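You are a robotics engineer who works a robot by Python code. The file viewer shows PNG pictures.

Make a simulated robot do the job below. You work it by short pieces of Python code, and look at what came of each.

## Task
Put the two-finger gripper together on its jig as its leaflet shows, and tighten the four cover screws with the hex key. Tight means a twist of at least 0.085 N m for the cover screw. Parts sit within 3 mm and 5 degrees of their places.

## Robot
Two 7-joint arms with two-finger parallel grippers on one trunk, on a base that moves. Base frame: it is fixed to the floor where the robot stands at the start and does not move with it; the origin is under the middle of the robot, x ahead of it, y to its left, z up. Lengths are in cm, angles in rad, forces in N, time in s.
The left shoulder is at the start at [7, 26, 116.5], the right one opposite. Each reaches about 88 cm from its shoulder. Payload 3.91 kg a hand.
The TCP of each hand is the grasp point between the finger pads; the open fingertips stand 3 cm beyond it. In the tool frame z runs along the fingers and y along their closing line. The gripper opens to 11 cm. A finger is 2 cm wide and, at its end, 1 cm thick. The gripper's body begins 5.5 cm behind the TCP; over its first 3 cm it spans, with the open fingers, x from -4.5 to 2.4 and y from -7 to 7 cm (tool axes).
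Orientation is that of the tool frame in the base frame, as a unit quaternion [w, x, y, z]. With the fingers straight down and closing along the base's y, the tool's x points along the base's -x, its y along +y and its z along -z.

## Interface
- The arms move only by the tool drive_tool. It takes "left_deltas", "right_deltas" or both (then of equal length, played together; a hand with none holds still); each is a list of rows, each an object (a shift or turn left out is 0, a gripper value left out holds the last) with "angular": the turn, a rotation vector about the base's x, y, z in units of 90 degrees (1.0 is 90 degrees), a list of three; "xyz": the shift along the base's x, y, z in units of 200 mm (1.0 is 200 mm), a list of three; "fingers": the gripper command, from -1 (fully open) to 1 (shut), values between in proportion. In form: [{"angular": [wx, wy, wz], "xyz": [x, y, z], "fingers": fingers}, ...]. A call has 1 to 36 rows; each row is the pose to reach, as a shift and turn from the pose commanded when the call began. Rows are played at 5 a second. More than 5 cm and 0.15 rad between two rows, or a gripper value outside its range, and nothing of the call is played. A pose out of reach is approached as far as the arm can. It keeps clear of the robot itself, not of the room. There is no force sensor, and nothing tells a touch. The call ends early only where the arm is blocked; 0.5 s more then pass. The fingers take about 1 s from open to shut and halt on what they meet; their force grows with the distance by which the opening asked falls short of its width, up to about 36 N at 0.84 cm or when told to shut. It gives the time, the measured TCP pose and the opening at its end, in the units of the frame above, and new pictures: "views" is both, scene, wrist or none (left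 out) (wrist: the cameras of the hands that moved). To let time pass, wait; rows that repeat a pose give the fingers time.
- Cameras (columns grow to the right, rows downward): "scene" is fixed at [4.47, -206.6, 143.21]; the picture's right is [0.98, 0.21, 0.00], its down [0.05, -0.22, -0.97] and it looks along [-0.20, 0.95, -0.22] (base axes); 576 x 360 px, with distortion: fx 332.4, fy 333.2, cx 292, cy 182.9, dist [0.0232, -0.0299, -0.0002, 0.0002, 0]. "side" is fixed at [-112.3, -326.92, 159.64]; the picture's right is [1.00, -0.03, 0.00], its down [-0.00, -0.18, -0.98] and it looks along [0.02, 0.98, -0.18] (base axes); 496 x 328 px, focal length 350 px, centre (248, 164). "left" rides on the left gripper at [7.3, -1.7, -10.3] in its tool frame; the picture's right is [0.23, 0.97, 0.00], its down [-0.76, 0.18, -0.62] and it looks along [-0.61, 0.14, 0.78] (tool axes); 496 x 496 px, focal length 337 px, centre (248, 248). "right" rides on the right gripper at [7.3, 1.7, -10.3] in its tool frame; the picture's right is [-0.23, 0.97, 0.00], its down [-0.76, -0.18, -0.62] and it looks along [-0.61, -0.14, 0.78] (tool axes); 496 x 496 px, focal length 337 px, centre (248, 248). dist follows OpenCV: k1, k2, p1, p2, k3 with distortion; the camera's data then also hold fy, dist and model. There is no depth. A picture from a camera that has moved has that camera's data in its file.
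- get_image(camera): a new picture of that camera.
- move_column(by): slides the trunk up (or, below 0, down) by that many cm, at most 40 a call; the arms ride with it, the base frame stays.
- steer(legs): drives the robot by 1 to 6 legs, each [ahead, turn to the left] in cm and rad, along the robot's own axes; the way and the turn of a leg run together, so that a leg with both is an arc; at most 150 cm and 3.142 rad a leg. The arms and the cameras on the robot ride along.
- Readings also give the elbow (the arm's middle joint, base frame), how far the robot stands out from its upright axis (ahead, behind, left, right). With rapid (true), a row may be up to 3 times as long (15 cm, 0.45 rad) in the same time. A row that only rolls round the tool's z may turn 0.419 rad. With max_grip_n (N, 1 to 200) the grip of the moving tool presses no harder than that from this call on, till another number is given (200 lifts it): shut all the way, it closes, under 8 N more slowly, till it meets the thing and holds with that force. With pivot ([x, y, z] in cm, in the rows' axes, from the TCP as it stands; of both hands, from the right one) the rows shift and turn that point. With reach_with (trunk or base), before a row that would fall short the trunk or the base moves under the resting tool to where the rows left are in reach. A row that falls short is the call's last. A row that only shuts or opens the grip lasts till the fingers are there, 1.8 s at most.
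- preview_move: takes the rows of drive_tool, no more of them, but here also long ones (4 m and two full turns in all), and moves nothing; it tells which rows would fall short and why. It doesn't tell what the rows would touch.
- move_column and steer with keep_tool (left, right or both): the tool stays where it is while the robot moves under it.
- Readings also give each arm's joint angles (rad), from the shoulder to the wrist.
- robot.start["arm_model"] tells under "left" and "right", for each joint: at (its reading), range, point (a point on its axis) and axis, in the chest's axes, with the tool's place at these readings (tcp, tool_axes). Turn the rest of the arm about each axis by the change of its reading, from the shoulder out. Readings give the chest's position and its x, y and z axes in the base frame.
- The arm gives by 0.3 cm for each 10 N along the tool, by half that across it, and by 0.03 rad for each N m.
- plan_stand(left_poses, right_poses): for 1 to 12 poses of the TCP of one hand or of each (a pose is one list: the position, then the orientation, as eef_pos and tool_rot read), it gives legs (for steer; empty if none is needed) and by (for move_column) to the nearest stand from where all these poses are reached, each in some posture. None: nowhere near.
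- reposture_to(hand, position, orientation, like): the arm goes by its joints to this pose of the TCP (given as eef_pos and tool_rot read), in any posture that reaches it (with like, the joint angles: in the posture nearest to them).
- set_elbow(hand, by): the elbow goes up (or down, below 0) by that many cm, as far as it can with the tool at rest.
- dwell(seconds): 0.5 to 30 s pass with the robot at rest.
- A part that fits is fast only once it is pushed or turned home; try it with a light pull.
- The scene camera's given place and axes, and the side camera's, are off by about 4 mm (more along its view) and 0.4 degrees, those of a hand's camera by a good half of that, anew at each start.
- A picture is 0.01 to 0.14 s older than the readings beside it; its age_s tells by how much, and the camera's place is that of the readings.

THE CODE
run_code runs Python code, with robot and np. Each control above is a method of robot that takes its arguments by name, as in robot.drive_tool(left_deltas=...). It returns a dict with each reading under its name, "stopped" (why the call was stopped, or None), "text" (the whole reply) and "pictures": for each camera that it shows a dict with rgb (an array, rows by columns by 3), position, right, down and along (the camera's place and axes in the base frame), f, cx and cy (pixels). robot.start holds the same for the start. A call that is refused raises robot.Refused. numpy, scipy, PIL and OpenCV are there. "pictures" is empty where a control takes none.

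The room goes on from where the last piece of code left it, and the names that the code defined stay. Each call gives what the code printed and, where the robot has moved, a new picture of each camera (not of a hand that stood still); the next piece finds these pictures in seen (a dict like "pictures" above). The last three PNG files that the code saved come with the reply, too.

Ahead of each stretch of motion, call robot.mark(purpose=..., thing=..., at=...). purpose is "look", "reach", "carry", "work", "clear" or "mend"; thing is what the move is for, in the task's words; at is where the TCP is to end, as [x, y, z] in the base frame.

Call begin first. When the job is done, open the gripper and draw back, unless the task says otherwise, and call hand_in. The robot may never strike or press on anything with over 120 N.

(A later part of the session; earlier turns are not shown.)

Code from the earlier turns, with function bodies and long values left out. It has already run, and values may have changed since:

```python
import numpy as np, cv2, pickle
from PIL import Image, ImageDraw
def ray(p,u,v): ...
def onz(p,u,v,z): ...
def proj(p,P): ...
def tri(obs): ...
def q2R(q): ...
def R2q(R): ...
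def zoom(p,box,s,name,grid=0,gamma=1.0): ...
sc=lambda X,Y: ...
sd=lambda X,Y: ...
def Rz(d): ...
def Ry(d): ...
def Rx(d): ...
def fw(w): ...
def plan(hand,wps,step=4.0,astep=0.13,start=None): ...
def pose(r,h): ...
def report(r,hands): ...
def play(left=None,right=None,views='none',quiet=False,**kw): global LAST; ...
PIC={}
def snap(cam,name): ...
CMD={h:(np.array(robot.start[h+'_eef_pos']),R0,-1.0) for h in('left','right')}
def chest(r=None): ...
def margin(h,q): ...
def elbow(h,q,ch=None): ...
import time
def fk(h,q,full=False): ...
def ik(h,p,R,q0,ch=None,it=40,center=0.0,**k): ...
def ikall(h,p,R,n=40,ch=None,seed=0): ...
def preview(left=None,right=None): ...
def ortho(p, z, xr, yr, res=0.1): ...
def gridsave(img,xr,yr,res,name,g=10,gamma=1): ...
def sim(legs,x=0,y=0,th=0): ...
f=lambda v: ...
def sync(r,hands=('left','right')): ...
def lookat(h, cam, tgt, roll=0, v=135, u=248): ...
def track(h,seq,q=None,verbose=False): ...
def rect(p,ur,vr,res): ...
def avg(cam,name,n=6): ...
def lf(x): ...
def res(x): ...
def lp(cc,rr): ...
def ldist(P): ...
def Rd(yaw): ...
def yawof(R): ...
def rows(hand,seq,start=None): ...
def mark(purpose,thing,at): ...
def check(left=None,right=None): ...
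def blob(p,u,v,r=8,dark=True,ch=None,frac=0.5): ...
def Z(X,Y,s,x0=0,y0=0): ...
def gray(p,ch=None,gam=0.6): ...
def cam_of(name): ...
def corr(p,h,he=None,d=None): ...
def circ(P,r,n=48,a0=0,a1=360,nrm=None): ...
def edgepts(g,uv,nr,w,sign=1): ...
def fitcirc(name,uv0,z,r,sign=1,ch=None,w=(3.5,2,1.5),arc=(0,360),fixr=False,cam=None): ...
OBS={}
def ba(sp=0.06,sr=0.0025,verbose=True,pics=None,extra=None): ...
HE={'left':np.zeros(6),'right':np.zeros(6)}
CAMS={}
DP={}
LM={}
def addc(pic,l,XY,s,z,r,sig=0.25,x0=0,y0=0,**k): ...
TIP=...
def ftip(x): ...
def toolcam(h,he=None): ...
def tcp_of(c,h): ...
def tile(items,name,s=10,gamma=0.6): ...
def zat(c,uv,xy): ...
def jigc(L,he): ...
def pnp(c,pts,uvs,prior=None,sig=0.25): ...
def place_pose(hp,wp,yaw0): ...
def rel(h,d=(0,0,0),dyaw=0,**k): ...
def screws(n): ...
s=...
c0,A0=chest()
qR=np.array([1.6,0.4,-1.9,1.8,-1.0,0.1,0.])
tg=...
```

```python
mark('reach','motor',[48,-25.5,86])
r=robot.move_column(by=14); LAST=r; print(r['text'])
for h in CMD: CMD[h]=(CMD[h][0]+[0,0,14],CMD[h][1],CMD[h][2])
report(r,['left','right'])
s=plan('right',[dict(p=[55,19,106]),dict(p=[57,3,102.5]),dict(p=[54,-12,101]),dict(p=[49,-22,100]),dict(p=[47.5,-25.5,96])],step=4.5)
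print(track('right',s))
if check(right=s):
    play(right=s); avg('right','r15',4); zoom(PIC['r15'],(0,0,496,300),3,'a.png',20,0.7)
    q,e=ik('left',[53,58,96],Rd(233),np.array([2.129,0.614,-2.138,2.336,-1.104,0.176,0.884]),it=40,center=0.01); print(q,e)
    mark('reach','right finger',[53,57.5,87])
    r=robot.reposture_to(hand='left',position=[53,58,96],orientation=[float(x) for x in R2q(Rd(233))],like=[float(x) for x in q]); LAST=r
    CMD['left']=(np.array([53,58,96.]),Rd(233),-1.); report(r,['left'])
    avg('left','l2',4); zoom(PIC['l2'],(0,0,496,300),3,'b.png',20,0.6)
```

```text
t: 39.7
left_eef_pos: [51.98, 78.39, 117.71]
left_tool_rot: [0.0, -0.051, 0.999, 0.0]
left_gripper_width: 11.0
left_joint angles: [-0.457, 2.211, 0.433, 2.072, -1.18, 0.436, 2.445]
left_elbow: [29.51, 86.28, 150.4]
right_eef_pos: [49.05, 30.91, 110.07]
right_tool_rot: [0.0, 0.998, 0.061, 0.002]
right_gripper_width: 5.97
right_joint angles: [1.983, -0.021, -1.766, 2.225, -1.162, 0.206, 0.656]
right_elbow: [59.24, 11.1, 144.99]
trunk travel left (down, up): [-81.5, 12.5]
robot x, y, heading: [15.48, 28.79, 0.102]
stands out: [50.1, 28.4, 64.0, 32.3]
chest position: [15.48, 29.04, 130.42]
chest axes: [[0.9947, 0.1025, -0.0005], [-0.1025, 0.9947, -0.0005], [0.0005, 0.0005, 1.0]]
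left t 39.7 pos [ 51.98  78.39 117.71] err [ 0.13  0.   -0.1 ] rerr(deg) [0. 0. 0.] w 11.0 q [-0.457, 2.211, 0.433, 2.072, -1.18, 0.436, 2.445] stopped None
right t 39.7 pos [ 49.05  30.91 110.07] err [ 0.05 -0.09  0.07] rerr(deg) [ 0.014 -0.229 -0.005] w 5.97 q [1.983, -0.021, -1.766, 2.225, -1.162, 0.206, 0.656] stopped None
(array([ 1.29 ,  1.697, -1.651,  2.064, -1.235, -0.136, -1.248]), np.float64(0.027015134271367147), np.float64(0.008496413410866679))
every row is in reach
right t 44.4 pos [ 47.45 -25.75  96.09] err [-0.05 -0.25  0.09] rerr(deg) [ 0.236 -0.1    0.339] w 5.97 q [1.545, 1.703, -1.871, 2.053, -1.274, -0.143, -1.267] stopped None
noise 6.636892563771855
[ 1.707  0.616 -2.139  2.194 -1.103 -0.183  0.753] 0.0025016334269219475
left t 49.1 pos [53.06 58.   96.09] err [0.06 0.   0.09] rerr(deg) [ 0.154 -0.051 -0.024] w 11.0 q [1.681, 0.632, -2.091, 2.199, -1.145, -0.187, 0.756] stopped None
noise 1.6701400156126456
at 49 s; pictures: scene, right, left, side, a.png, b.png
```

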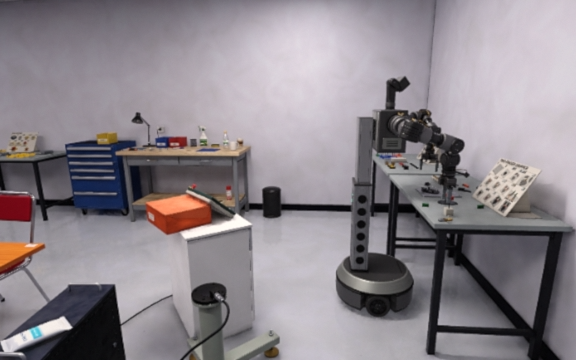

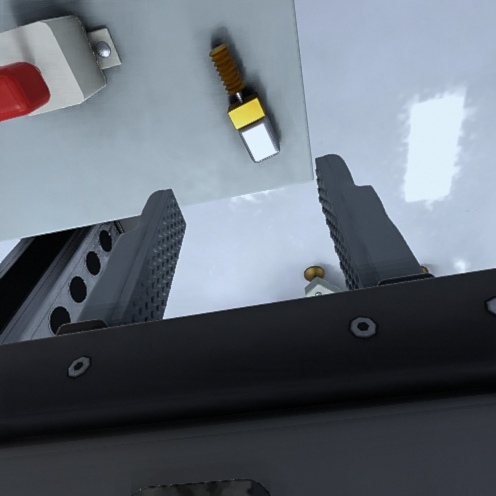

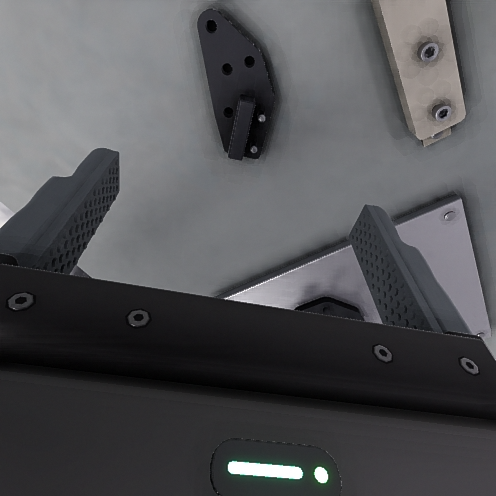

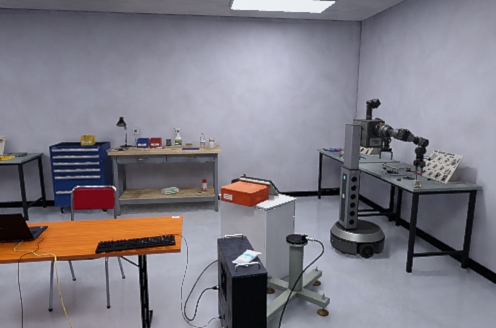

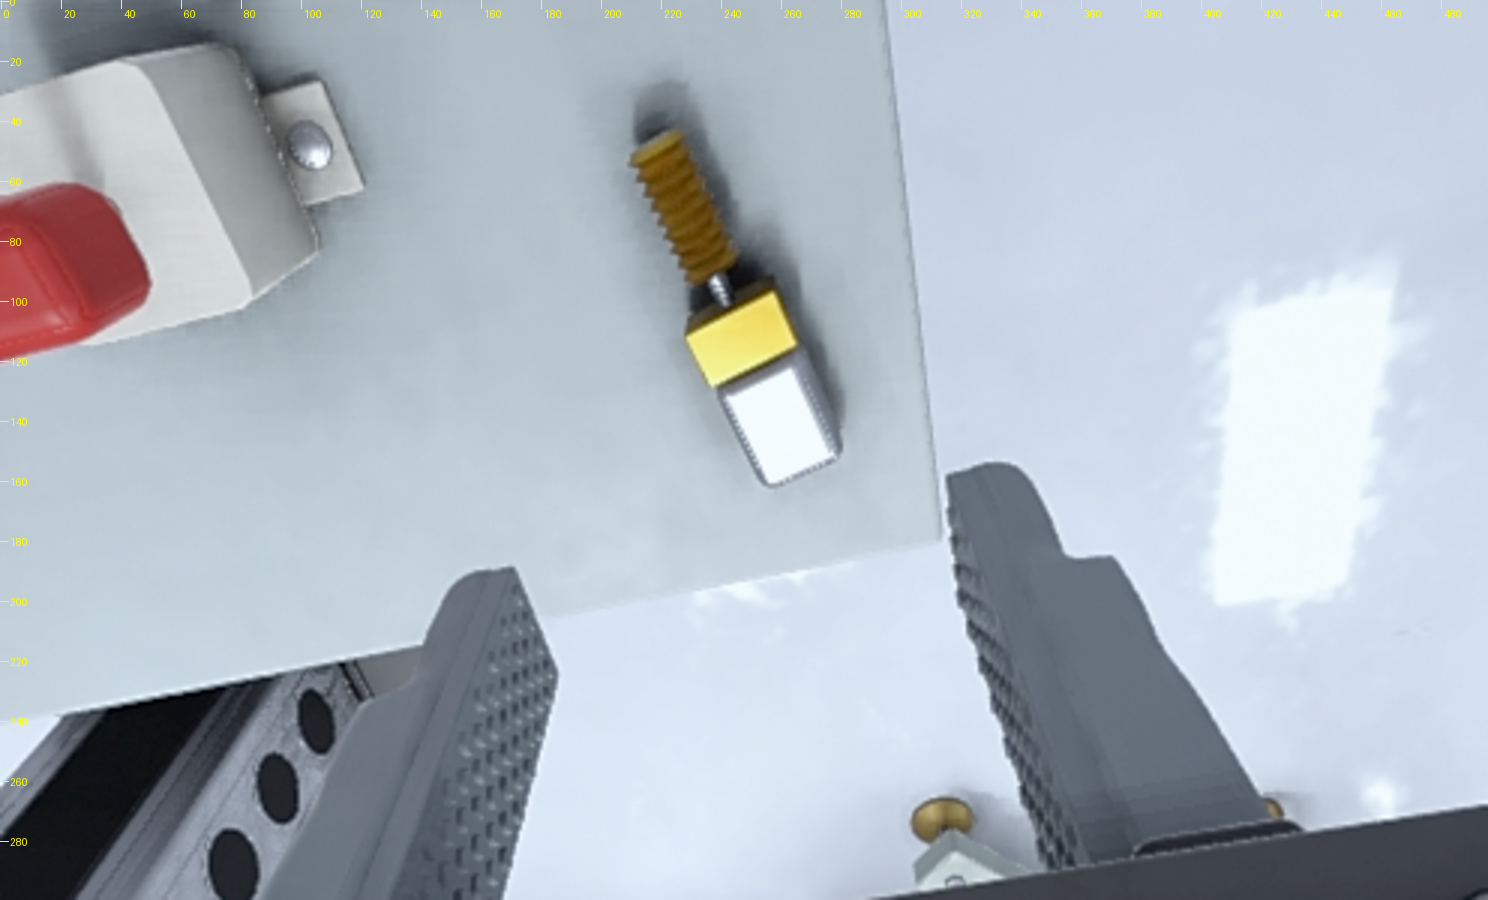

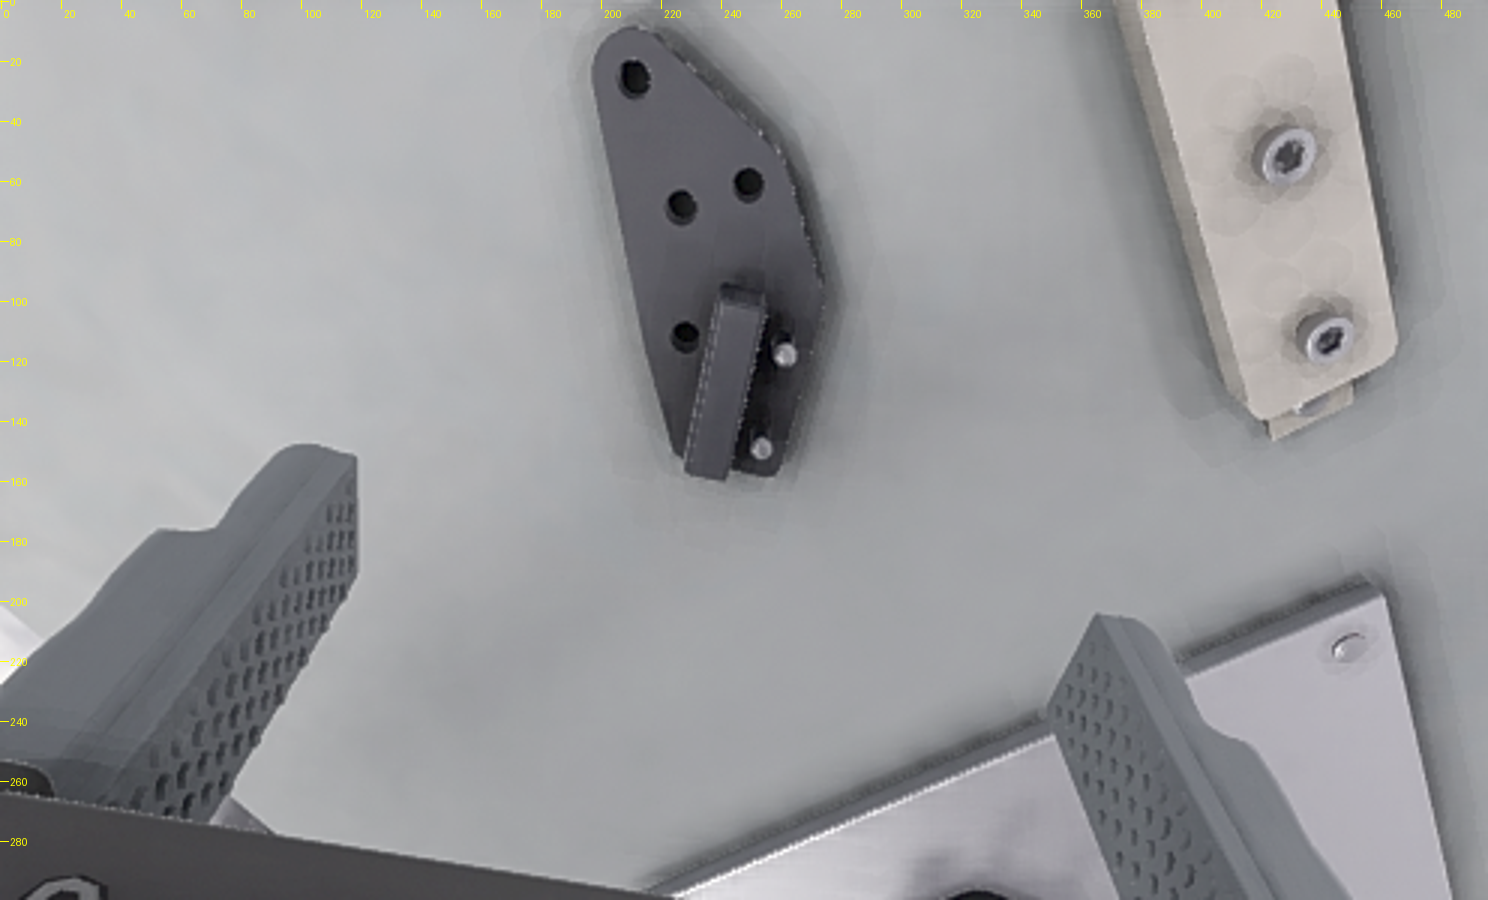

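```python
for l,XY in dict(tO=(634,77),tI=(748,183),j1=(681,205),j2=(685,335)).items():
    addc('l2','A0'+l,XY,3,82.9,0.32,sig=0.35); LM['A0'+l]=onz(cam_of('l2'),*OBS['l2','A0'+l][:2],82.9)
OBS['l2','JsFL']=(*Z(1349,646,3),0.6)
def overlay(n,pts,box,s,gamma=0.6,curves=(),cam=None,name=None):
    c=cam or cam_of(n); im=zoom(PIC[n],box,s,'/tmp/t.bmp',20 if s<6 else 10,gamma); d=ImageDraw.Draw(im)
    for l,P in (pts.items() if isinstance(pts,dict) else enumerate(pts)):
        u,v=(proj(c,P)-box[:2]+.5)*s; d.line([(u-3,v),(u+3,v)],fill=(255,0,0)); d.line([(u,v-3),(u,v+3)],fill=(255,0,0))
        if isinstance(l,str): d.text((u+8,v+6),l,fill=(0,255,255))
    for C in curves:
        uv=(proj(c,np.array(C))-box[:2]+.5)*s; d.line([tuple(x) for x in uv],fill=(0,255,0))
    if name: im.save(name)
    return np.array(im)
def hst(ims,name):
    h=max(i.shape[0] for i in ims); Image.fromarray(np.hstack([np.pad(i,((0,h-i.shape[0]),(0,0),(0,0))) for i in ims])).save(name)
A={l:LM[l] for l in LM if l[:2]=='A0'}
hst([overlay('l1',A,(0,0,100,80),5),overlay('l0',A,(295,190,375,270),6),overlay('r1',A,(420,85,496,160),6)],'a.png')
hst([overlay('l1',{},(0,125,290,230),3),overlay('l0',{},(235,270,385,325),4)],'b.png')
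```

```text
l2 A0tO [210.734  26.25 ] r 0.324 e 0.12 n 48
l2 A0tI [249.083  61.451] r 0.321 e 0.09 n 48
l2 A0j1 [226.57   69.064] r 0.333 e 0.09 n 48
l2 A0j2 [227.992 112.227] r 0.336 e 0.10 n 48
at 49 s; pictures: a.png, b.png
```

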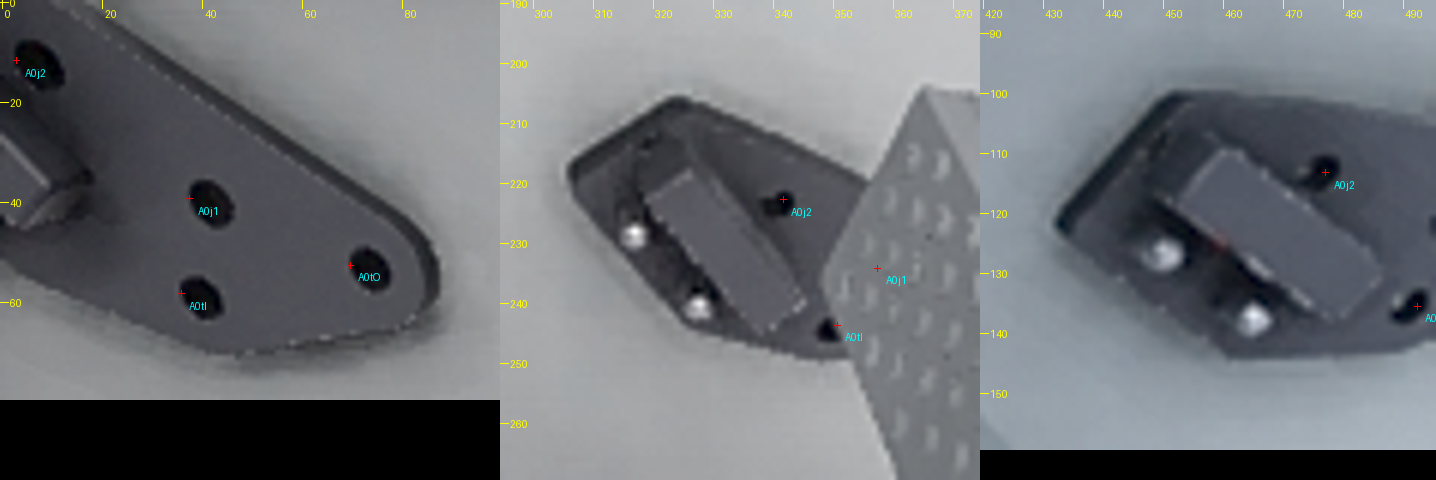

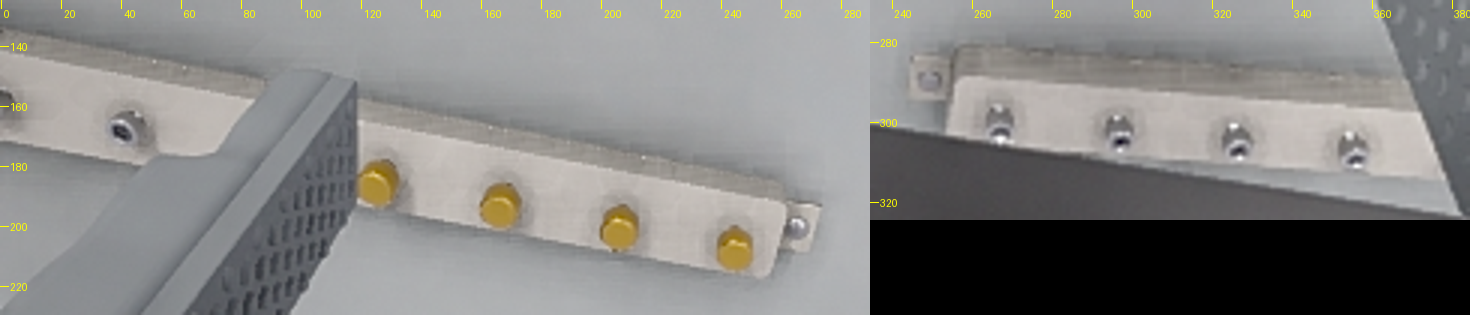

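```python
def addp(pic,d,pre='',sig=0.6,s=1,x0=0,y0=0):
    for l,XY in d.items(): OBS[pic,pre+l]=(*Z(*XY,s,x0,y0),sig)
for l,uv in dict(j2=(7.3,12.5),j1=(41.7,40.3),tI=(39.8,59.3),tO=(73.4,53.4)).items(): addc('l1','A0'+l,uv,1,82.9,0.32,sig=0.3)
for l,uv in dict(j2=(476.7,113),tI=(491,135.7)).items(): addc('r1','A0'+l,uv,1,82.9,0.32,sig=0.4)
addp('l0',dict(p1=(327.5,240.7),p2=(317,228.5),rFO=(326.3,217.5),rFI=(318.5,222.3),rBI=(338.5,245),rBO=(345.5,239.8)),'A0')
addp('r1',dict(p1=(465.2,137.3),p2=(450,126.8),rFO=(461.5,109.3),rFI=(451.5,118),rBI=(479,137.8),rBO=(486.5,130)),'A0')
addp('l2',dict(p1=(785,355),p2=(761,448),rFO=(686,474),rFI=(727,478),rBI=(765,307),rBO=(722,305)),'A0',s=3)
addp('l0',dict(S1=(267,302.5),S2=(297.3,304.3))); addp('l2',dict(S1=(1330,342),S2=(1289,156)),s=3)
# base on the jig, seen by the right camera
for l,XY in dict(bFL=(388,349),bRL=(537,457),bRR=(764,409),bFR=(842,240)).items(): addp('r14',{l:XY},'B1',0.5,3)
addp('r14',dict(sNL=(352,609),sNR=(1078,463)),'J',0.5,3)
for l in('bFL','bRL','bRR','bFR'): LM['B1'+l]=onz(cam_of('r14'),*OBS['r14','B1'+l][:2],85.2)
def jigc(L,he):
    r=[]
    for grp in (['JsNR','JsNL','JsFR','JsFL'],['JhR','JhL','JfR1','JfR2','JfL1','JfL2'],['A0tO','A0tI','A0j1','A0j2'],['B0bFL','B0bRL','B0bRR','B0bFR'],['B1bFL','B1bRL','B1bRR','B1bFR']):
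        if all(k in L for k in grp):
            z=np.array([L[k][2] for k in grp]); r+=list((z-z.mean())/0.02)
    return r
t0=time.time();ba(extra=jigc);print(time.time()-t0)
for l in LM:
    if l[0] in 'J_AS': print(l,LM[l])
```

```text
l1 A0j2 [ 7.382 12.658] r 0.329 e 0.11 n 48
l1 A0j1 [41.815 40.32 ] r 0.327 e 0.08 n 48
l1 A0tI [39.895 59.161] r 0.312 e 0.10 n 48
l1 A0tO [73.651 53.479] r 0.312 e 0.07 n 48
r1 A0j2 [476.33  113.476] r 0.285 e 0.08 n 48
r1 A0tI [491.238 135.844] r 0.271 e 0.16 n 38
cost 32.7 HE {'left': (array([ 0.124,  0.049, -0.447]), array([0.31, 0.24, 0.  ])), 'right': (array([0.086, 0.035, 0.506]), array([ 0.21,  0.1 , -0.35]))}
l0 [-0.024  0.064 -0.014] [0.066 0.051 0.117] rms 0.50 worst JsFL 1.05
l1 [ 0.01  -0.052  0.021] [-0.12  -0.021  0.006] rms 0.08 worst A0j1 0.09
l2 [-0.005  0.012  0.019] [-0.013 -0.015 -0.047] rms 0.31 worst JsFL 1.01
r1 [ 0.002 -0.002  0.011] [ 0.004 -0.028 -0.011] rms 0.34 worst JsFL 0.73
r10 [-0.043  0.02  -0.034] [-0.002  0.01  -0.026] rms 0.37 worst JsNR 0.42
r14 [ 0.08  -0.041 -0.004] [-0.039 -0.064  0.018] rms 0.32 worst JsNR 0.75
r2 [-0.003 -0.014  0.003] [-0.051  0.005  0.02 ] rms 0.22 worst B0bFR 0.42
r5 [ 0.01 -0.02 -0.01] [-0.028 -0.02  -0.006] rms 0.19 worst B0pOL 0.55
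r6 [0.011 0.016 0.019] [ 0.039 -0.01   0.031] rms 0.08 worst B0jR 0.13
r7 [-0.09   0.032 -0.019] [ 0.005  0.04  -0.017] rms 0.23 worst G1k2 0.67
r8 [ 0.04  -0.021  0.002] [-0.004 -0.01  -0.03 ] rms 0.37 worst G1k2 0.52
r9 [0.004 0.009 0.007] [ 0.012 -0.01   0.007] rms 0.39 worst JfR2 0.39
5.368829250335693
_tip [2.825 0.968 0.04 ]
JsNR [45.919 23.117 83.131]
JhR [51.702 30.319 83.227]
JfR1 [61.527 28.629 83.227]
JfL1 [60.198 39.837 83.228]
JfL2 [62.832 39.58  83.228]
JfR2 [63.978 29.512 83.227]
JhL [51.083 35.858 83.227]
JsFL [65.562 44.215 83.119]
JsFR [67.649 25.735 83.128]
JsNL [43.726 41.538 83.135]
A0tO [53.517 63.95  82.729]
A0tI [54.869 61.315 82.728]
A0j1 [53.379 61.505 82.73 ]
A0j2 [52.295 59.061 82.735]
A0p1 [54.328 58.063 83.705]
A0p2 [53.01  56.288 83.675]
A0rBI [54.36  59.272 84.093]
A0rBO [53.543 59.703 84.163]
A0rFI [52.02  56.049 83.971]
A0rFO [51.195 56.622 84.171]
S1 [65.194 53.806 84.404]
S2 [64.755 57.795 84.323]
at 49 s; pictures: none, as the robot has not moved
```

```python
s=plan('left',[dict(p=[52.78,57.91,88.6],R=Rd(323.4),w=5.6)],astep=0.145)
if check(left=s):
    play(left=s); avg('left','l3',4)
    overlay('l3',{l:LM[l] for l in LM if l[:2]=='A0'},(60,60,460,300),3,name='a.png')
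```

```text
every row is in reach
left t 51.7 pos [52.66 57.99 88.56] err [-0.12  0.08 -0.04] rerr(deg) [0.072 0.218 0.129] w 5.54 q [1.47, 0.627, -2.059, 2.065, -1.115, -0.323, 2.215] stopped None
noise 4.3230692497631535
at 52 s; pictures: scene, left, side, a.png
```

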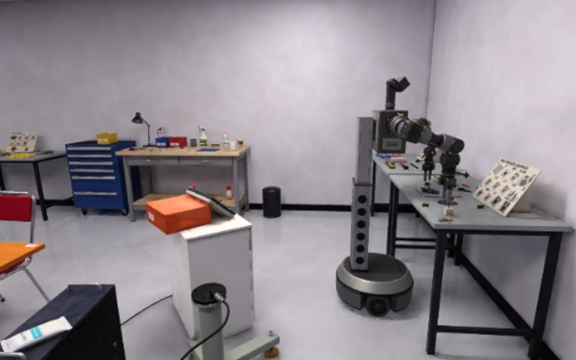

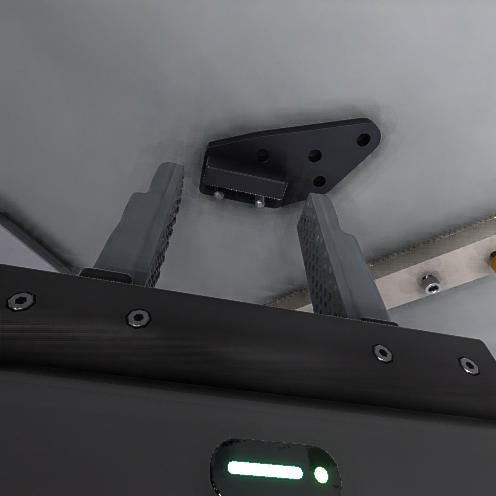

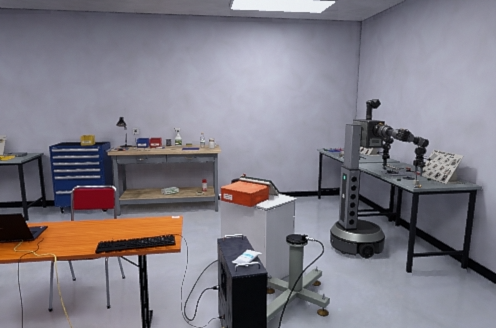

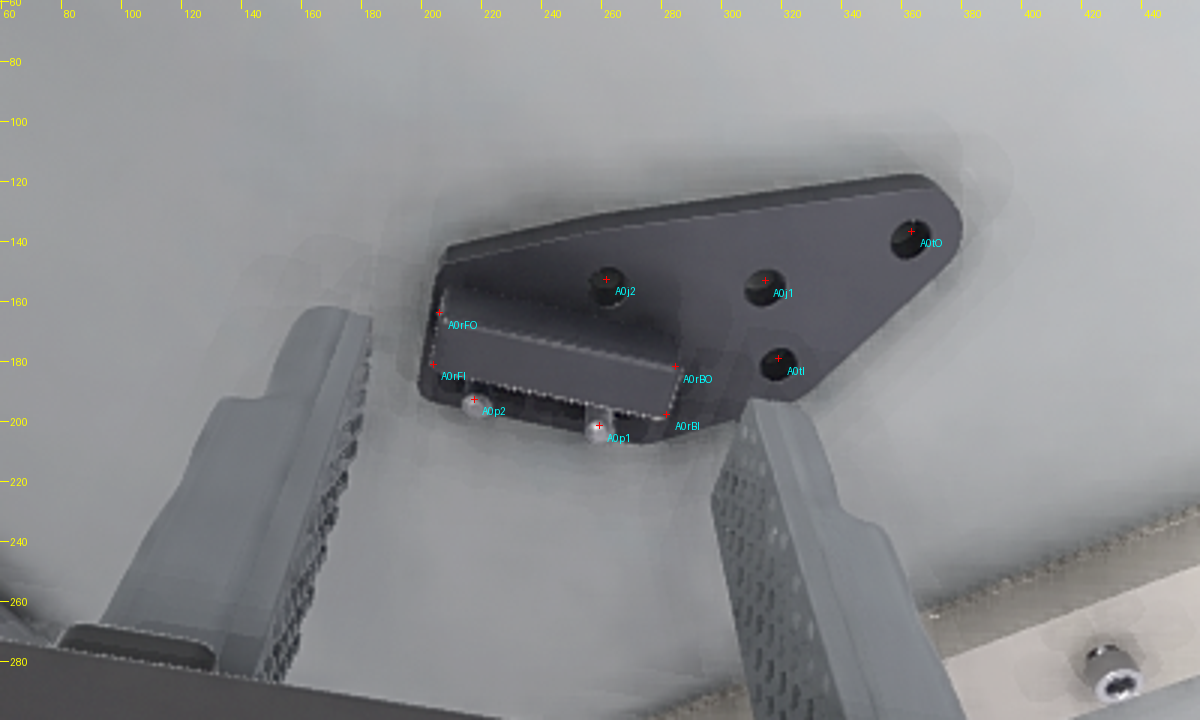

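```python
def auto(pic,names,r,off=(0,0),sig=0.3,**k):
    for l in names:
        uv,rr,e,n=fitcirc(pic,proj(cam_of(pic),LM[l])+off,LM[l][2],r,**k); OBS[pic,l]=(uv[0],uv[1],sig); print(pic,l,uv,'r %.3f e %.2f n %d'%(rr,e,n))
auto('l3',['A0tO','A0tI','A0j1','A0j2'],0.32,(0,2.5))
addp('l3',dict(p1=(599,431),p2=(477,406),rBO=(680,370),rBI=(666,420),rFO=(443,319)),'A0',s=3,x0=60,y0=60)
TIP['left']+=[(5.54,1,-1,*Z(371,318,3,60,60)),(5.54,1,1,*Z(748,399,3,60,60)),(5.54,-1,1,*Z(711,504,3,60,60))]
ba(extra=jigc,verbose=False); print(HE,LM['_tip'],DP['l3'],DP['l2'])
for l in LM:
    if l[:2] in('A0',): print(l,LM[l])
t,R=tcp_of(CAMS['l3'],'left'); err=t-CMD['left'][0]; print(t,err,yawof(R))
f=LM['A0p2']-LM['A0p1']; ctr=np.mean([LM['A0'+k] for k in('rBI','rBO','rFI','rFO')],0); print(ctr,np.degrees(np.arctan2(f[1],f[0])))
g=np.array([ctr[0],ctr[1],LM['A0j1'][2]+0.3+LM['_tip'][0]])-err*[1,1,0]; print(g)
play(left=plan('left',[dict(p=g,step=1.5),dict(w=0)])); avg('left','l4',4)
overlay('l4',{l:LM[l] for l in LM if l[:2]=='A0'},(60,60,460,300),3,name='a.png');
```

```text
l3 A0tO [362.972 139.406] r 0.323 e 0.10 n 48
l3 A0tI [318.974 181.094] r 0.322 e 0.10 n 48
l3 A0j1 [314.468 155.53 ] r 0.339 e 0.11 n 47
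l3 A0j2 [262.05 155.06] r 0.342 e 0.10 n 44
{'left': array([ 0.121, -0.002, -0.509,  0.003,  0.005, -0.001]), 'right': array([ 0.086,  0.018,  0.439,  0.002,  0.002, -0.006])} [2.836 0.97  0.067] [-0.047  0.016  0.005  0.     0.     0.   ] [ 0.009  0.003  0.008 -0.001 -0.001 -0.001]
A0tO [53.554 63.946 82.77 ]
A0tI [54.899 61.323 82.771]
A0j1 [53.414 61.507 82.772]
A0j2 [52.331 59.067 82.78 ]
A0p1 [54.358 58.073 83.747]
A0p2 [53.056 56.311 83.728]
A0rBI [54.389 59.279 84.136]
A0rBO [53.58  59.761 84.169]
A0rFI [52.051 56.062 84.008]
A0rFO [51.233 56.649 84.2  ]
[52.786 57.869 88.422] [ 0.006 -0.041 -0.178] -36.56776010722216
[52.813 57.938 84.128] -126.4430897184159
[52.807 57.978 85.908]
left t 53.4 pos [52.88 57.94 85.79] err [ 0.073 -0.038 -0.118] rerr(deg) [ 0.181  0.182 -0.125] w 3.99 q [1.407, 0.618, -2.066, 1.997, -1.075, -0.354, 2.15] stopped None
noise 2.5849782394922522
at 53 s; pictures: scene, left, side, a.png
```

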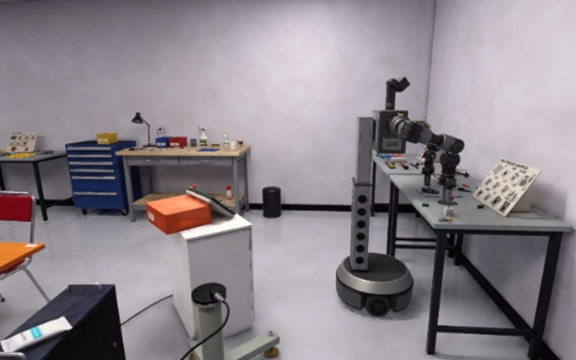

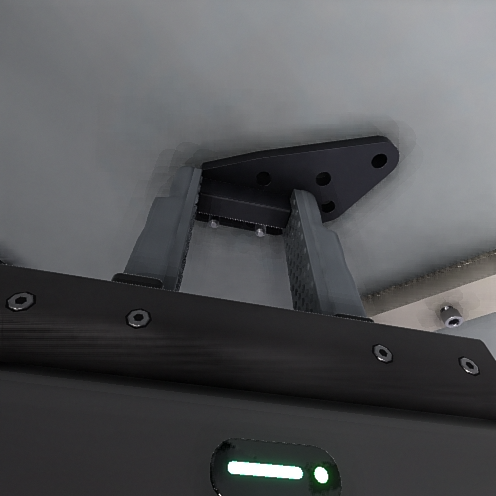

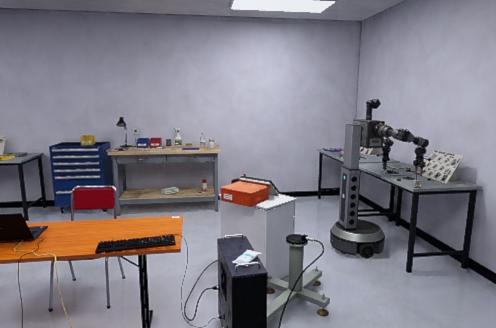

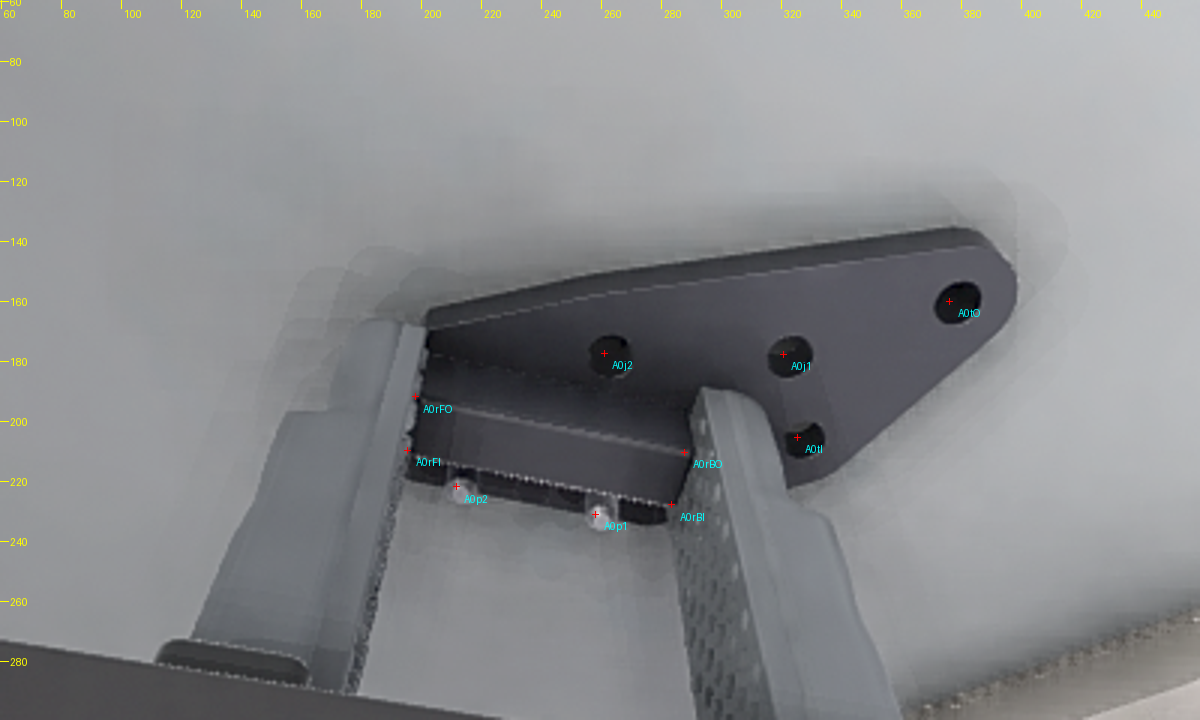

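```python
def inhand(pic,pre,uvs,prior=(1,1,.04,.004,.004,.1),allk=None):
    h='left' if pic[0]=='l' else 'right'; c=cam_of(pic); ks=list(uvs)
    x,T,e=pnp(c,[LM[pre+k] for k in ks],[uvs[k] for k in ks],prior); t,R=tcp_of(c,h)
    print('inhand',x,'worst px %.2f'%e,'tcp',t)
    return {l[len(pre):]:R.inv().apply(T(LM[l])-t) for l in LM if l.startswith(pre)}
def circs(pic,pre,ks,r,off=(0,0),**k):
    out={}
    for l in ks:
        uv,rr,e,n=fitcirc(pic,proj(cam_of(pic),LM[pre+l])+off,LM[pre+l][2],r,**k); out[l]=uv; print(l,uv,'r %.3f e %.2f n %d'%(rr,e,n))
    return out
UV=circs('l4','A0',['tO','j1','j2'],0.32,(2,1))
HOLD=inhand('l4','A0',UV); print(HOLD)
xy,yw,e=place_pose([HOLD['j1'],HOLD['j2']],[LM['JfR1'],LM['JfR2']],96); print(xy,yw,e)
y0=yawof(CMD['left'][1])%360
s=plan('left',[rel('left',[0,0,2.5],step=1.5),dict(p=[54,53,92],rv=[0,0,np.radians(-40)]),dict(p=[63,33,92.5],rv=[0,0,np.radians(yw-y0+55)]),dict(p=[*xy,90.7],R=Rd(yw))],astep=0.148)
print(len(s),track('left',s))
if check(left=s):
    mark('carry','right finger',[*xy,86.7])
    play(left=s); avg('left','l5',4)
    overlay('l5',{l:LM[l] for l in LM if l[0]=='J'},(0,0,496,300),3,name='a.png')
```

```text
tO [378.786 160.592] r 0.326 e 0.09 n 48
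j1 [322.854 178.553] r 0.339 e 0.10 n 48
j2 [262.905 178.219] r 0.338 e 0.11 n 45
inhand [ 0.049  0.081  0.062  0.001 -0.     0.003] worst px 0.22 tcp [52.879 57.984 85.86 ]
{'tO': array([3.023, 5.282, 3.028]), 'tI': array([0.374, 3.988, 3.021]), 'j1': array([1.674, 3.246, 3.026]), 'j2': array([1.078, 0.644, 3.022]), 'p1': array([-1.137,  1.06 ,  2.046]), 'p2': array([-1.152, -1.131,  2.071]), 'rBI': array([-0.439,  2.043,  1.657]), 'rBO': array([0.499, 1.944, 1.628]), 'rFI': array([-0.495, -1.933,  1.794]), 'rFO': array([ 0.512, -1.953,  1.606])}
[64.534 30.667] 97.13144921282023 0.03583514558329881
30 (array([ 1.569, -0.179, -2.113,  1.359, -1.038,  0.107, -1.552]), np.float64(0.22194864821771784), np.float64(0.0018806161694719888))
every row is in reach
left t 60.1 pos [64.54 30.76 90.72] err [0.006 0.093 0.02 ] rerr(deg) [ 0.096 -0.238  0.087] w 3.99 q [1.59, -0.192, -2.159, 1.367, -0.991, 0.127, -1.525] stopped None
noise 1.210853359662497
at 60 s; pictures: scene, left, side, a.png
```

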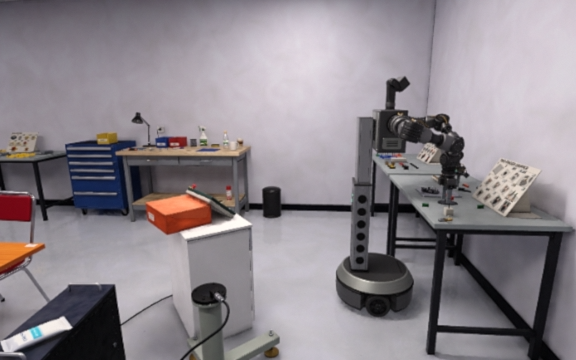

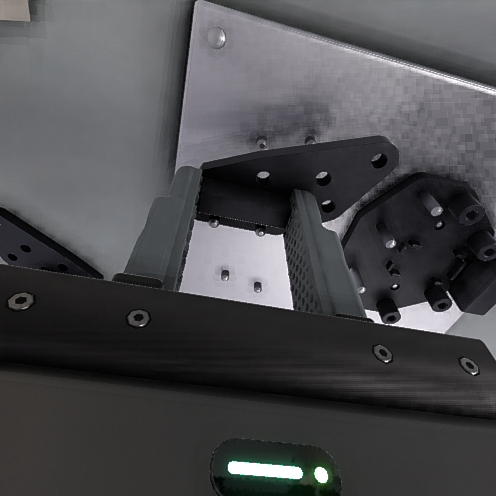

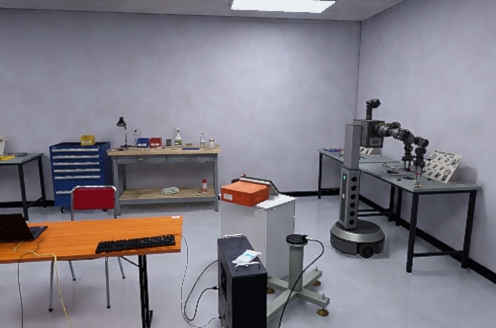

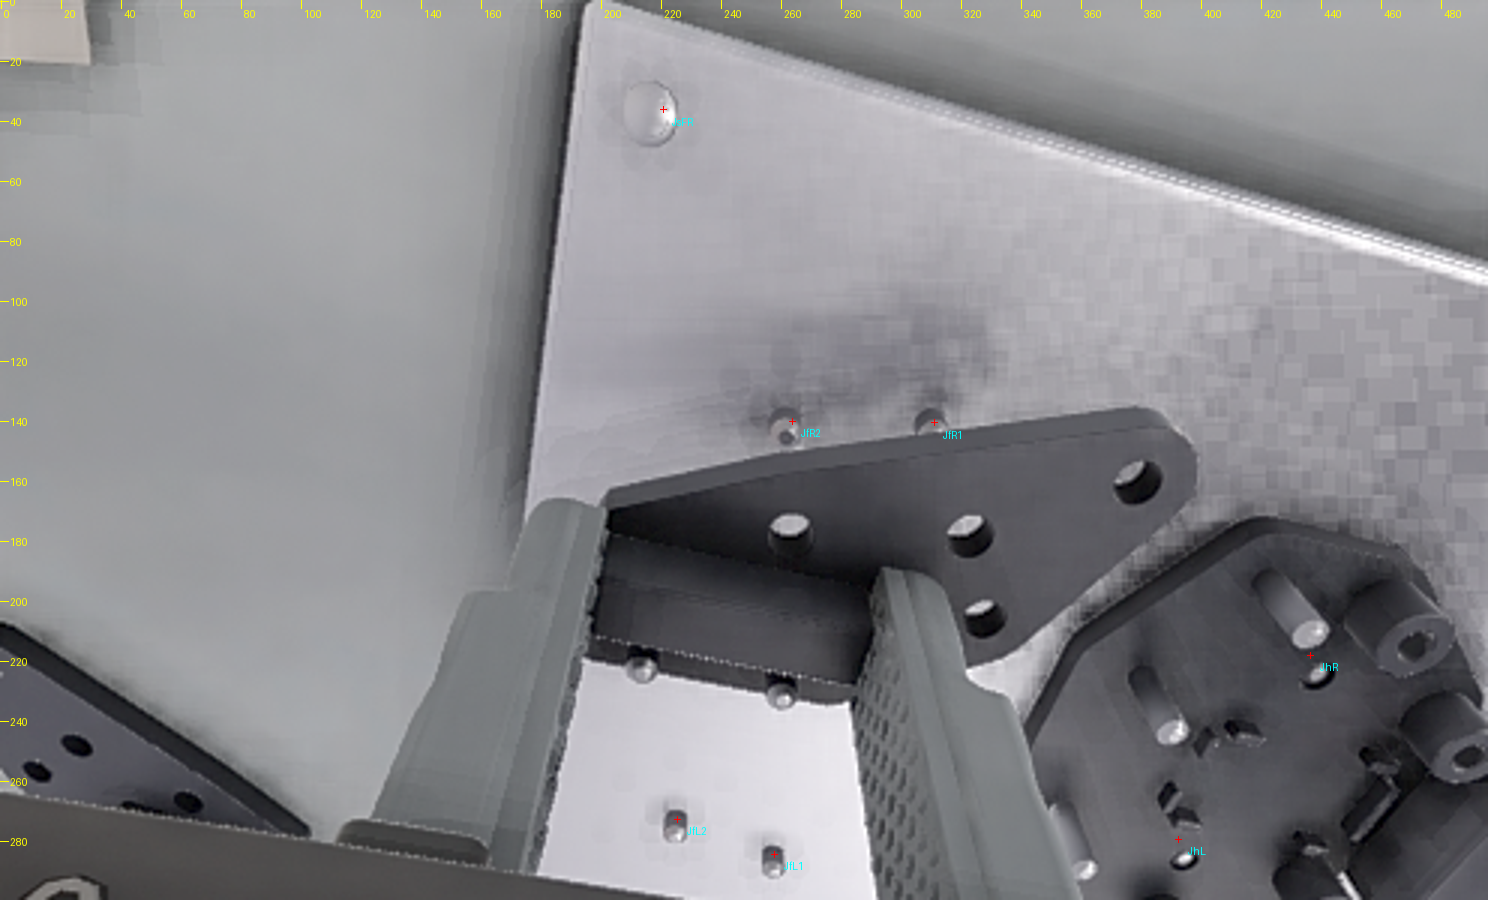

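```python
p=PIC['l5']
tile([(p,(262,143),12),(p,(310,142),12),(p,(225,275),12),(p,(257,287),12),(p,(217,38),12)],'a.png',12,0.8)
tile([(p,(437,217),15),(p,(390,243),15),(p,(362,288),15),(p,(395,286),15),(p,(471,214),15)],'b.png',10,0.7)
p=PIC['r14']
tile([(p,(108,73),12),(p,(143,33),12),(p,(217,13),12),(p,(274,30),12),(p,(162,100),12),(p,(249,78),12)],'c.png',10,0.8)
```

```text
at 60 s; pictures: a.png, b.png, c.png
```

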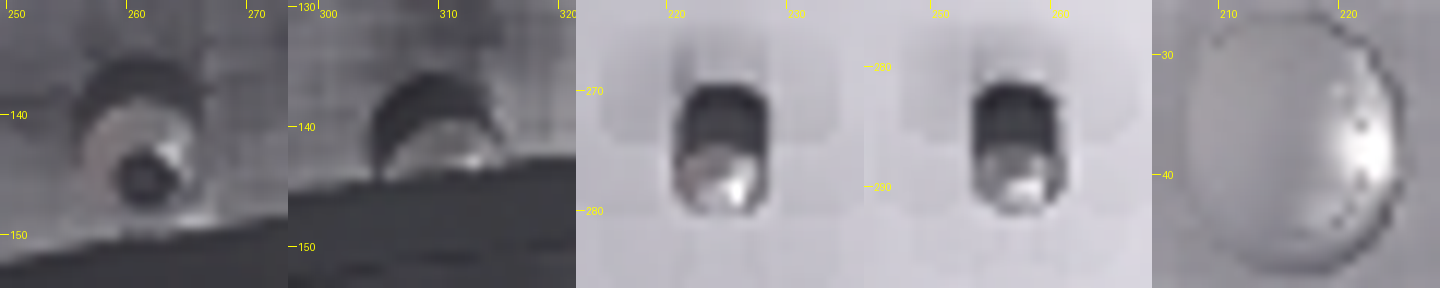

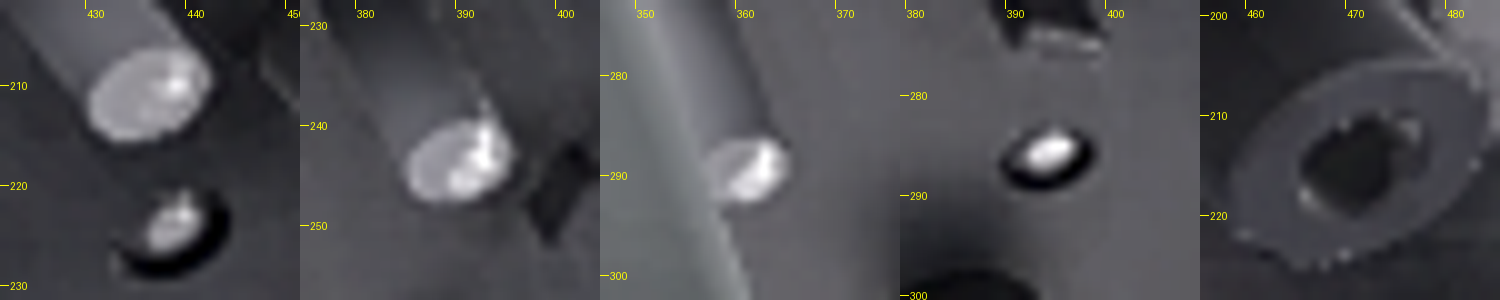

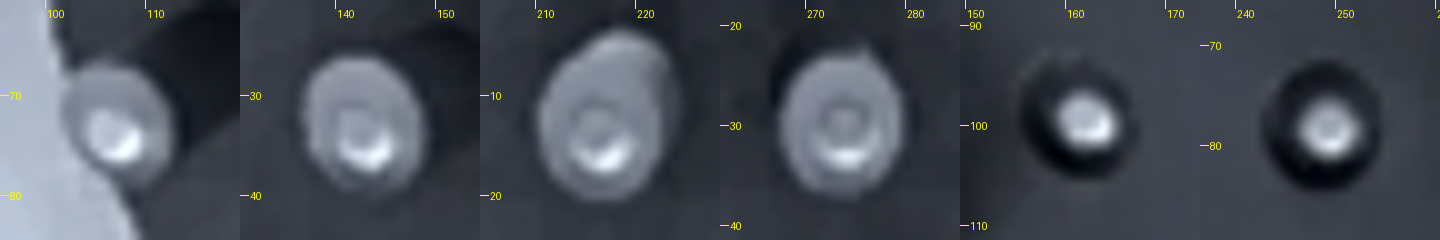

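```python
addp('r10',dict(hL=(138.3,73.0),hR=(285.8,36.0)),'Jt',0.4)
addp('r11',dict(hL=(135.4,75.7),hR=(295.2,34.2)),'Jt',0.4); auto('r11',['JsNL','JsNR'],0.47,sig=0.5)
addp('r14',dict(hL=(162.1,99.4),hR=(249.4,78.6)),'Jt',0.3)
addp('l5',dict(hL=(394.4,285.7),hR=(438.9,224.2),fR2=(261.6,145.2),fL2=(224.9,278.2),fL1=(257.6,290.1)),'Jt',0.35)
addp('r14',dict(pOL=(107.2,73.0),pIL=(142.8,32.8),pIR=(216.6,12.9),pOR=(273.6,29.9)),'B1',0.3)
addp('l5',dict(pOR=(436.3,210.9),pIR=(390.2,243.5),pIL=(360.9,289.4),bFR=(471.3,214.8)),'B1',0.35)
addp('l5',dict(sFR=(216.4,37.6)),'J',0.6)
for k in('fR2','fL2','fL1'): LM['Jt'+k]=LM['J'+k]+[0,0,.3]
LM['B1pOL']=onz(cam_of('r14'),107.2,73,85.5)
GR=[['JsNR','JsNL','JsFR','JsFL'],['JhR','JhL','JfR1','JfR2','JfL1','JfL2'],['JthR','JthL','JtfR2','JtfL1','JtfL2'],['A0tO','A0tI','A0j1','A0j2'],['B0bFL','B0bRL','B0bRR','B0bFR'],['B1bFL','B1bRL','B1bRR','B1bFR'],['B1pOL','B1pIL','B1pIR','B1pOR']]
def jigc(L,he):
    r=[]
    for grp in GR:
        g=[k for k in grp if k in L]
        if len(g)>1:
            z=np.array([L[k][2] for k in g]); r+=list((z-z.mean())/0.015)
    for k in('hR','hL','fR1','fR2','fL1','fL2'):
        if 'Jt'+k in L and 'J'+k in L: r+=list((L['Jt'+k]-L['J'+k])[:2]/0.04)
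    return r
ba(extra=jigc)
for l in sorted(LM):
    if l[0] in 'J_' or l[:2]=='B1': print(l,LM[l])
```

```text
r11 JsNL [ 74.222 243.026] r 0.479 e 0.31 n 48
r11 JsNR [462.793 168.702] r 0.472 e 0.31 n 48
cost 52.8 HE {'left': (array([ 0.119, -0.037, -0.504]), array([ 0.16,  0.29, -0.02])), 'right': (array([ 0.084, -0.018,  0.444]), array([ 0.08,  0.1 , -0.28]))}
l0 [-0.015  0.063 -0.016] [0.076 0.046 0.075] rms 0.48 worst JsFL 0.91
l1 [ 0.028 -0.049  0.024] [-0.121 -0.051  0.028] rms 0.10 worst A0tO 0.16
l2 [-0.005  0.007  0.007] [-0.022 -0.018 -0.05 ] rms 0.39 worst A0rBO 1.00
l3 [-0.04   0.022  0.005] [0.02  0.013 0.01 ] rms 0.31 worst A0rBO 0.80
l5 [-0.044 -0.035  0.001] [-0.009  0.017  0.003] rms 0.14 worst JsFR 0.33
r1 [0.003 0.004 0.   ] [ 0.001 -0.024  0.003] rms 0.43 worst JsFR 0.83
r10 [-0.074  0.036 -0.067] [0.008 0.014 0.011] rms 0.35 worst JsNR 0.45
r11 [ 0.034 -0.01   0.01 ] [-0.047 -0.015 -0.021] rms 0.33 worst JsNR 0.38
r14 [ 0.112 -0.059  0.001] [-0.028 -0.066 -0.007] rms 0.15 worst B1bFR 0.31
r2 [ 0.005 -0.011  0.005] [-0.026 -0.013  0.01 ] rms 0.28 worst JsFR 0.49
r5 [ 0.001 -0.017 -0.004] [-0.019 -0.009 -0.013] rms 0.18 worst B0pOL 0.52
r6 [0.01  0.025 0.019] [ 0.049 -0.013  0.04 ] rms 0.09 worst B0pOL 0.17
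r7 [-0.065  0.025 -0.018] [ 0.003  0.039 -0.028] rms 0.27 worst G1k2 0.80
r8 [ 0.061 -0.031  0.003] [-0.006 -0.014 -0.041] rms 0.44 worst G1k2 0.62
r9 [0.009 0.025 0.016] [ 0.029 -0.023  0.018] rms 1.02 worst JfR2 1.02
B1bFL [50.681 37.69  85.346]
B1bFR [51.762 28.609 85.347]
B1bRL [48.192 35.246 85.346]
B1bRR [48.74  30.353 85.346]
B1pIL [54.741 35.505 85.857]
B1pIR [55.193 31.657 85.854]
B1pOL [53.136 37.957 85.856]
B1pOR [54.207 28.904 85.858]
JfL1 [60.206 39.837 83.251]
JfL2 [62.837 39.557 83.251]
JfR1 [61.541 28.63  83.25 ]
JfR2 [64.024 29.536 83.248]
JhL [51.061 35.883 83.251]
JhR [51.696 30.351 83.25 ]
JsFL [65.627 44.223 83.093]
JsFR [67.774 25.798 83.097]
JsNL [43.729 41.571 83.104]
JsNR [45.92  23.112 83.097]
JtfL1 [60.204 39.83  83.836]
JtfL2 [62.832 39.541 83.835]
JtfR2 [64.037 29.551 83.837]
JthL [51.051 35.888 83.838]
JthR [51.698 30.361 83.838]
_tip [2.894 0.973 0.08 ]
at 60 s; pictures: none, as the robot has not moved
```

```python
c=CAMS['l5']; t,R=tcp_of(c,'left')
UV5={k:fitcirc('l5',UV[k],86.0+1.8,0.33,sign=0)[0] for k in UV}; print({k:UV5[k]-UV[k] for k in UV})
HOLD=inhand('l4','A0',UV)
zs=zat(c,(261.2,143.4),LM['JtfR2']); print('shoulder z',zs,onz(c,261.2,143.4,zs),onz(c,310.2,144.0,zs))
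for uv in((261,140),(309.6,140)):
    q=fitcirc('l5',uv,83.12,0.29,arc=(190,350),fixr=True,w=(2,1.5)); print(q,onz(c,*q[0],83.12))
H={k:t+R.apply(HOLD[k]) for k in('j1','j2')}; print(H, t-CMD['left'][0], R.apply([0,0,1]))
```

```text
{'tO': array([ 0.202, -0.055]), 'j1': array([ 0.141, -0.107]), 'j2': array([ 0.151, -0.111])}
inhand [ 0.04   0.074  0.064  0.001 -0.     0.003] worst px 0.22 tcp [52.879 57.984 85.86 ]
shoulder z 83.58368238138014 [64.053 29.559 83.584] [61.559 28.658 83.584]
(array([261.337, 140.234]), np.float64(0.2900355328475767), 0.09974832662898019, 48) [64.032 29.552 83.12 ]
(array([309.549, 140.786]), np.float64(0.29000353189348577), 0.19476359549987754, 48) [61.531 28.646 83.12 ]
{'j1': array([61.573, 28.673, 87.627]), 'j2': array([64.079, 29.593, 87.639])} [ 0.033  0.092 -0.007] [ 0.004  0.    -1.   ]
at 60 s; pictures: none, as the robot has not moved
```

```python
_play=play
def play(left=None,right=None,**k):
    r=_play(left=left,right=right,quiet=True,**k)
    for h,s in(('left',left),('right',right)):
        if s:
            p,R=pose(r,h); print(h,'t',r['t'],'err',(p-CMD[h][0]).round(2),'w',r[h+'_gripper_width'],'q',np.round(r[h+'_joint angles'],2).tolist(),r['stopped'] or '')
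    return r
def avg(cam,name,n=4):
    ps=[robot.get_image(camera=cam)['pictures'][cam] for i in range(n)]
    p=dict(ps[-1]); p['rgb']=np.mean([q['rgb'] for q in ps],0).round().astype(np.uint8); p['cmd']=CMD[cam]; PIC[name]=p; CAMS.pop(name,None); pickle.dump(p,open(name+'.pkl','wb'))
    t,R=tcp_of(cam_of(name),cam); print(name,'tcp',t,'-cmd',t-CMD[cam][0],'yaw %.2f'%yawof(R),'z',R.apply([0,0,1])[:2]); return p
play(left=plan('left',[rel('left',[-0.035,-0.03,-2.95],step=1.5)])); avg('left','l6')
t,R=tcp_of(cam_of('l6'),'left'); print({k:t+R.apply(HOLD[k]) for k in('j1','j2')})
overlay('l6',{l:LM[l] for l in LM if l[:2] in('Jt','B1','Js')},(150,20,496,330),4,name='a.png');
```

```text
left t 60.9 err [ 0.1   0.08 -0.01] w 3.99 q [1.5, -0.19, -2.14, 1.29, -1.02, 0.08, -1.59] 
l6 tcp [64.476 30.666 87.619] -cmd [-0.023  0.029 -0.131] yaw 97.39 z [ 0.003 -0.   ]
{'j1': array([61.484, 28.569, 84.558]), 'j2': array([63.988, 29.496, 84.566])}
at 61 s; pictures: scene, left, side, a.png
```

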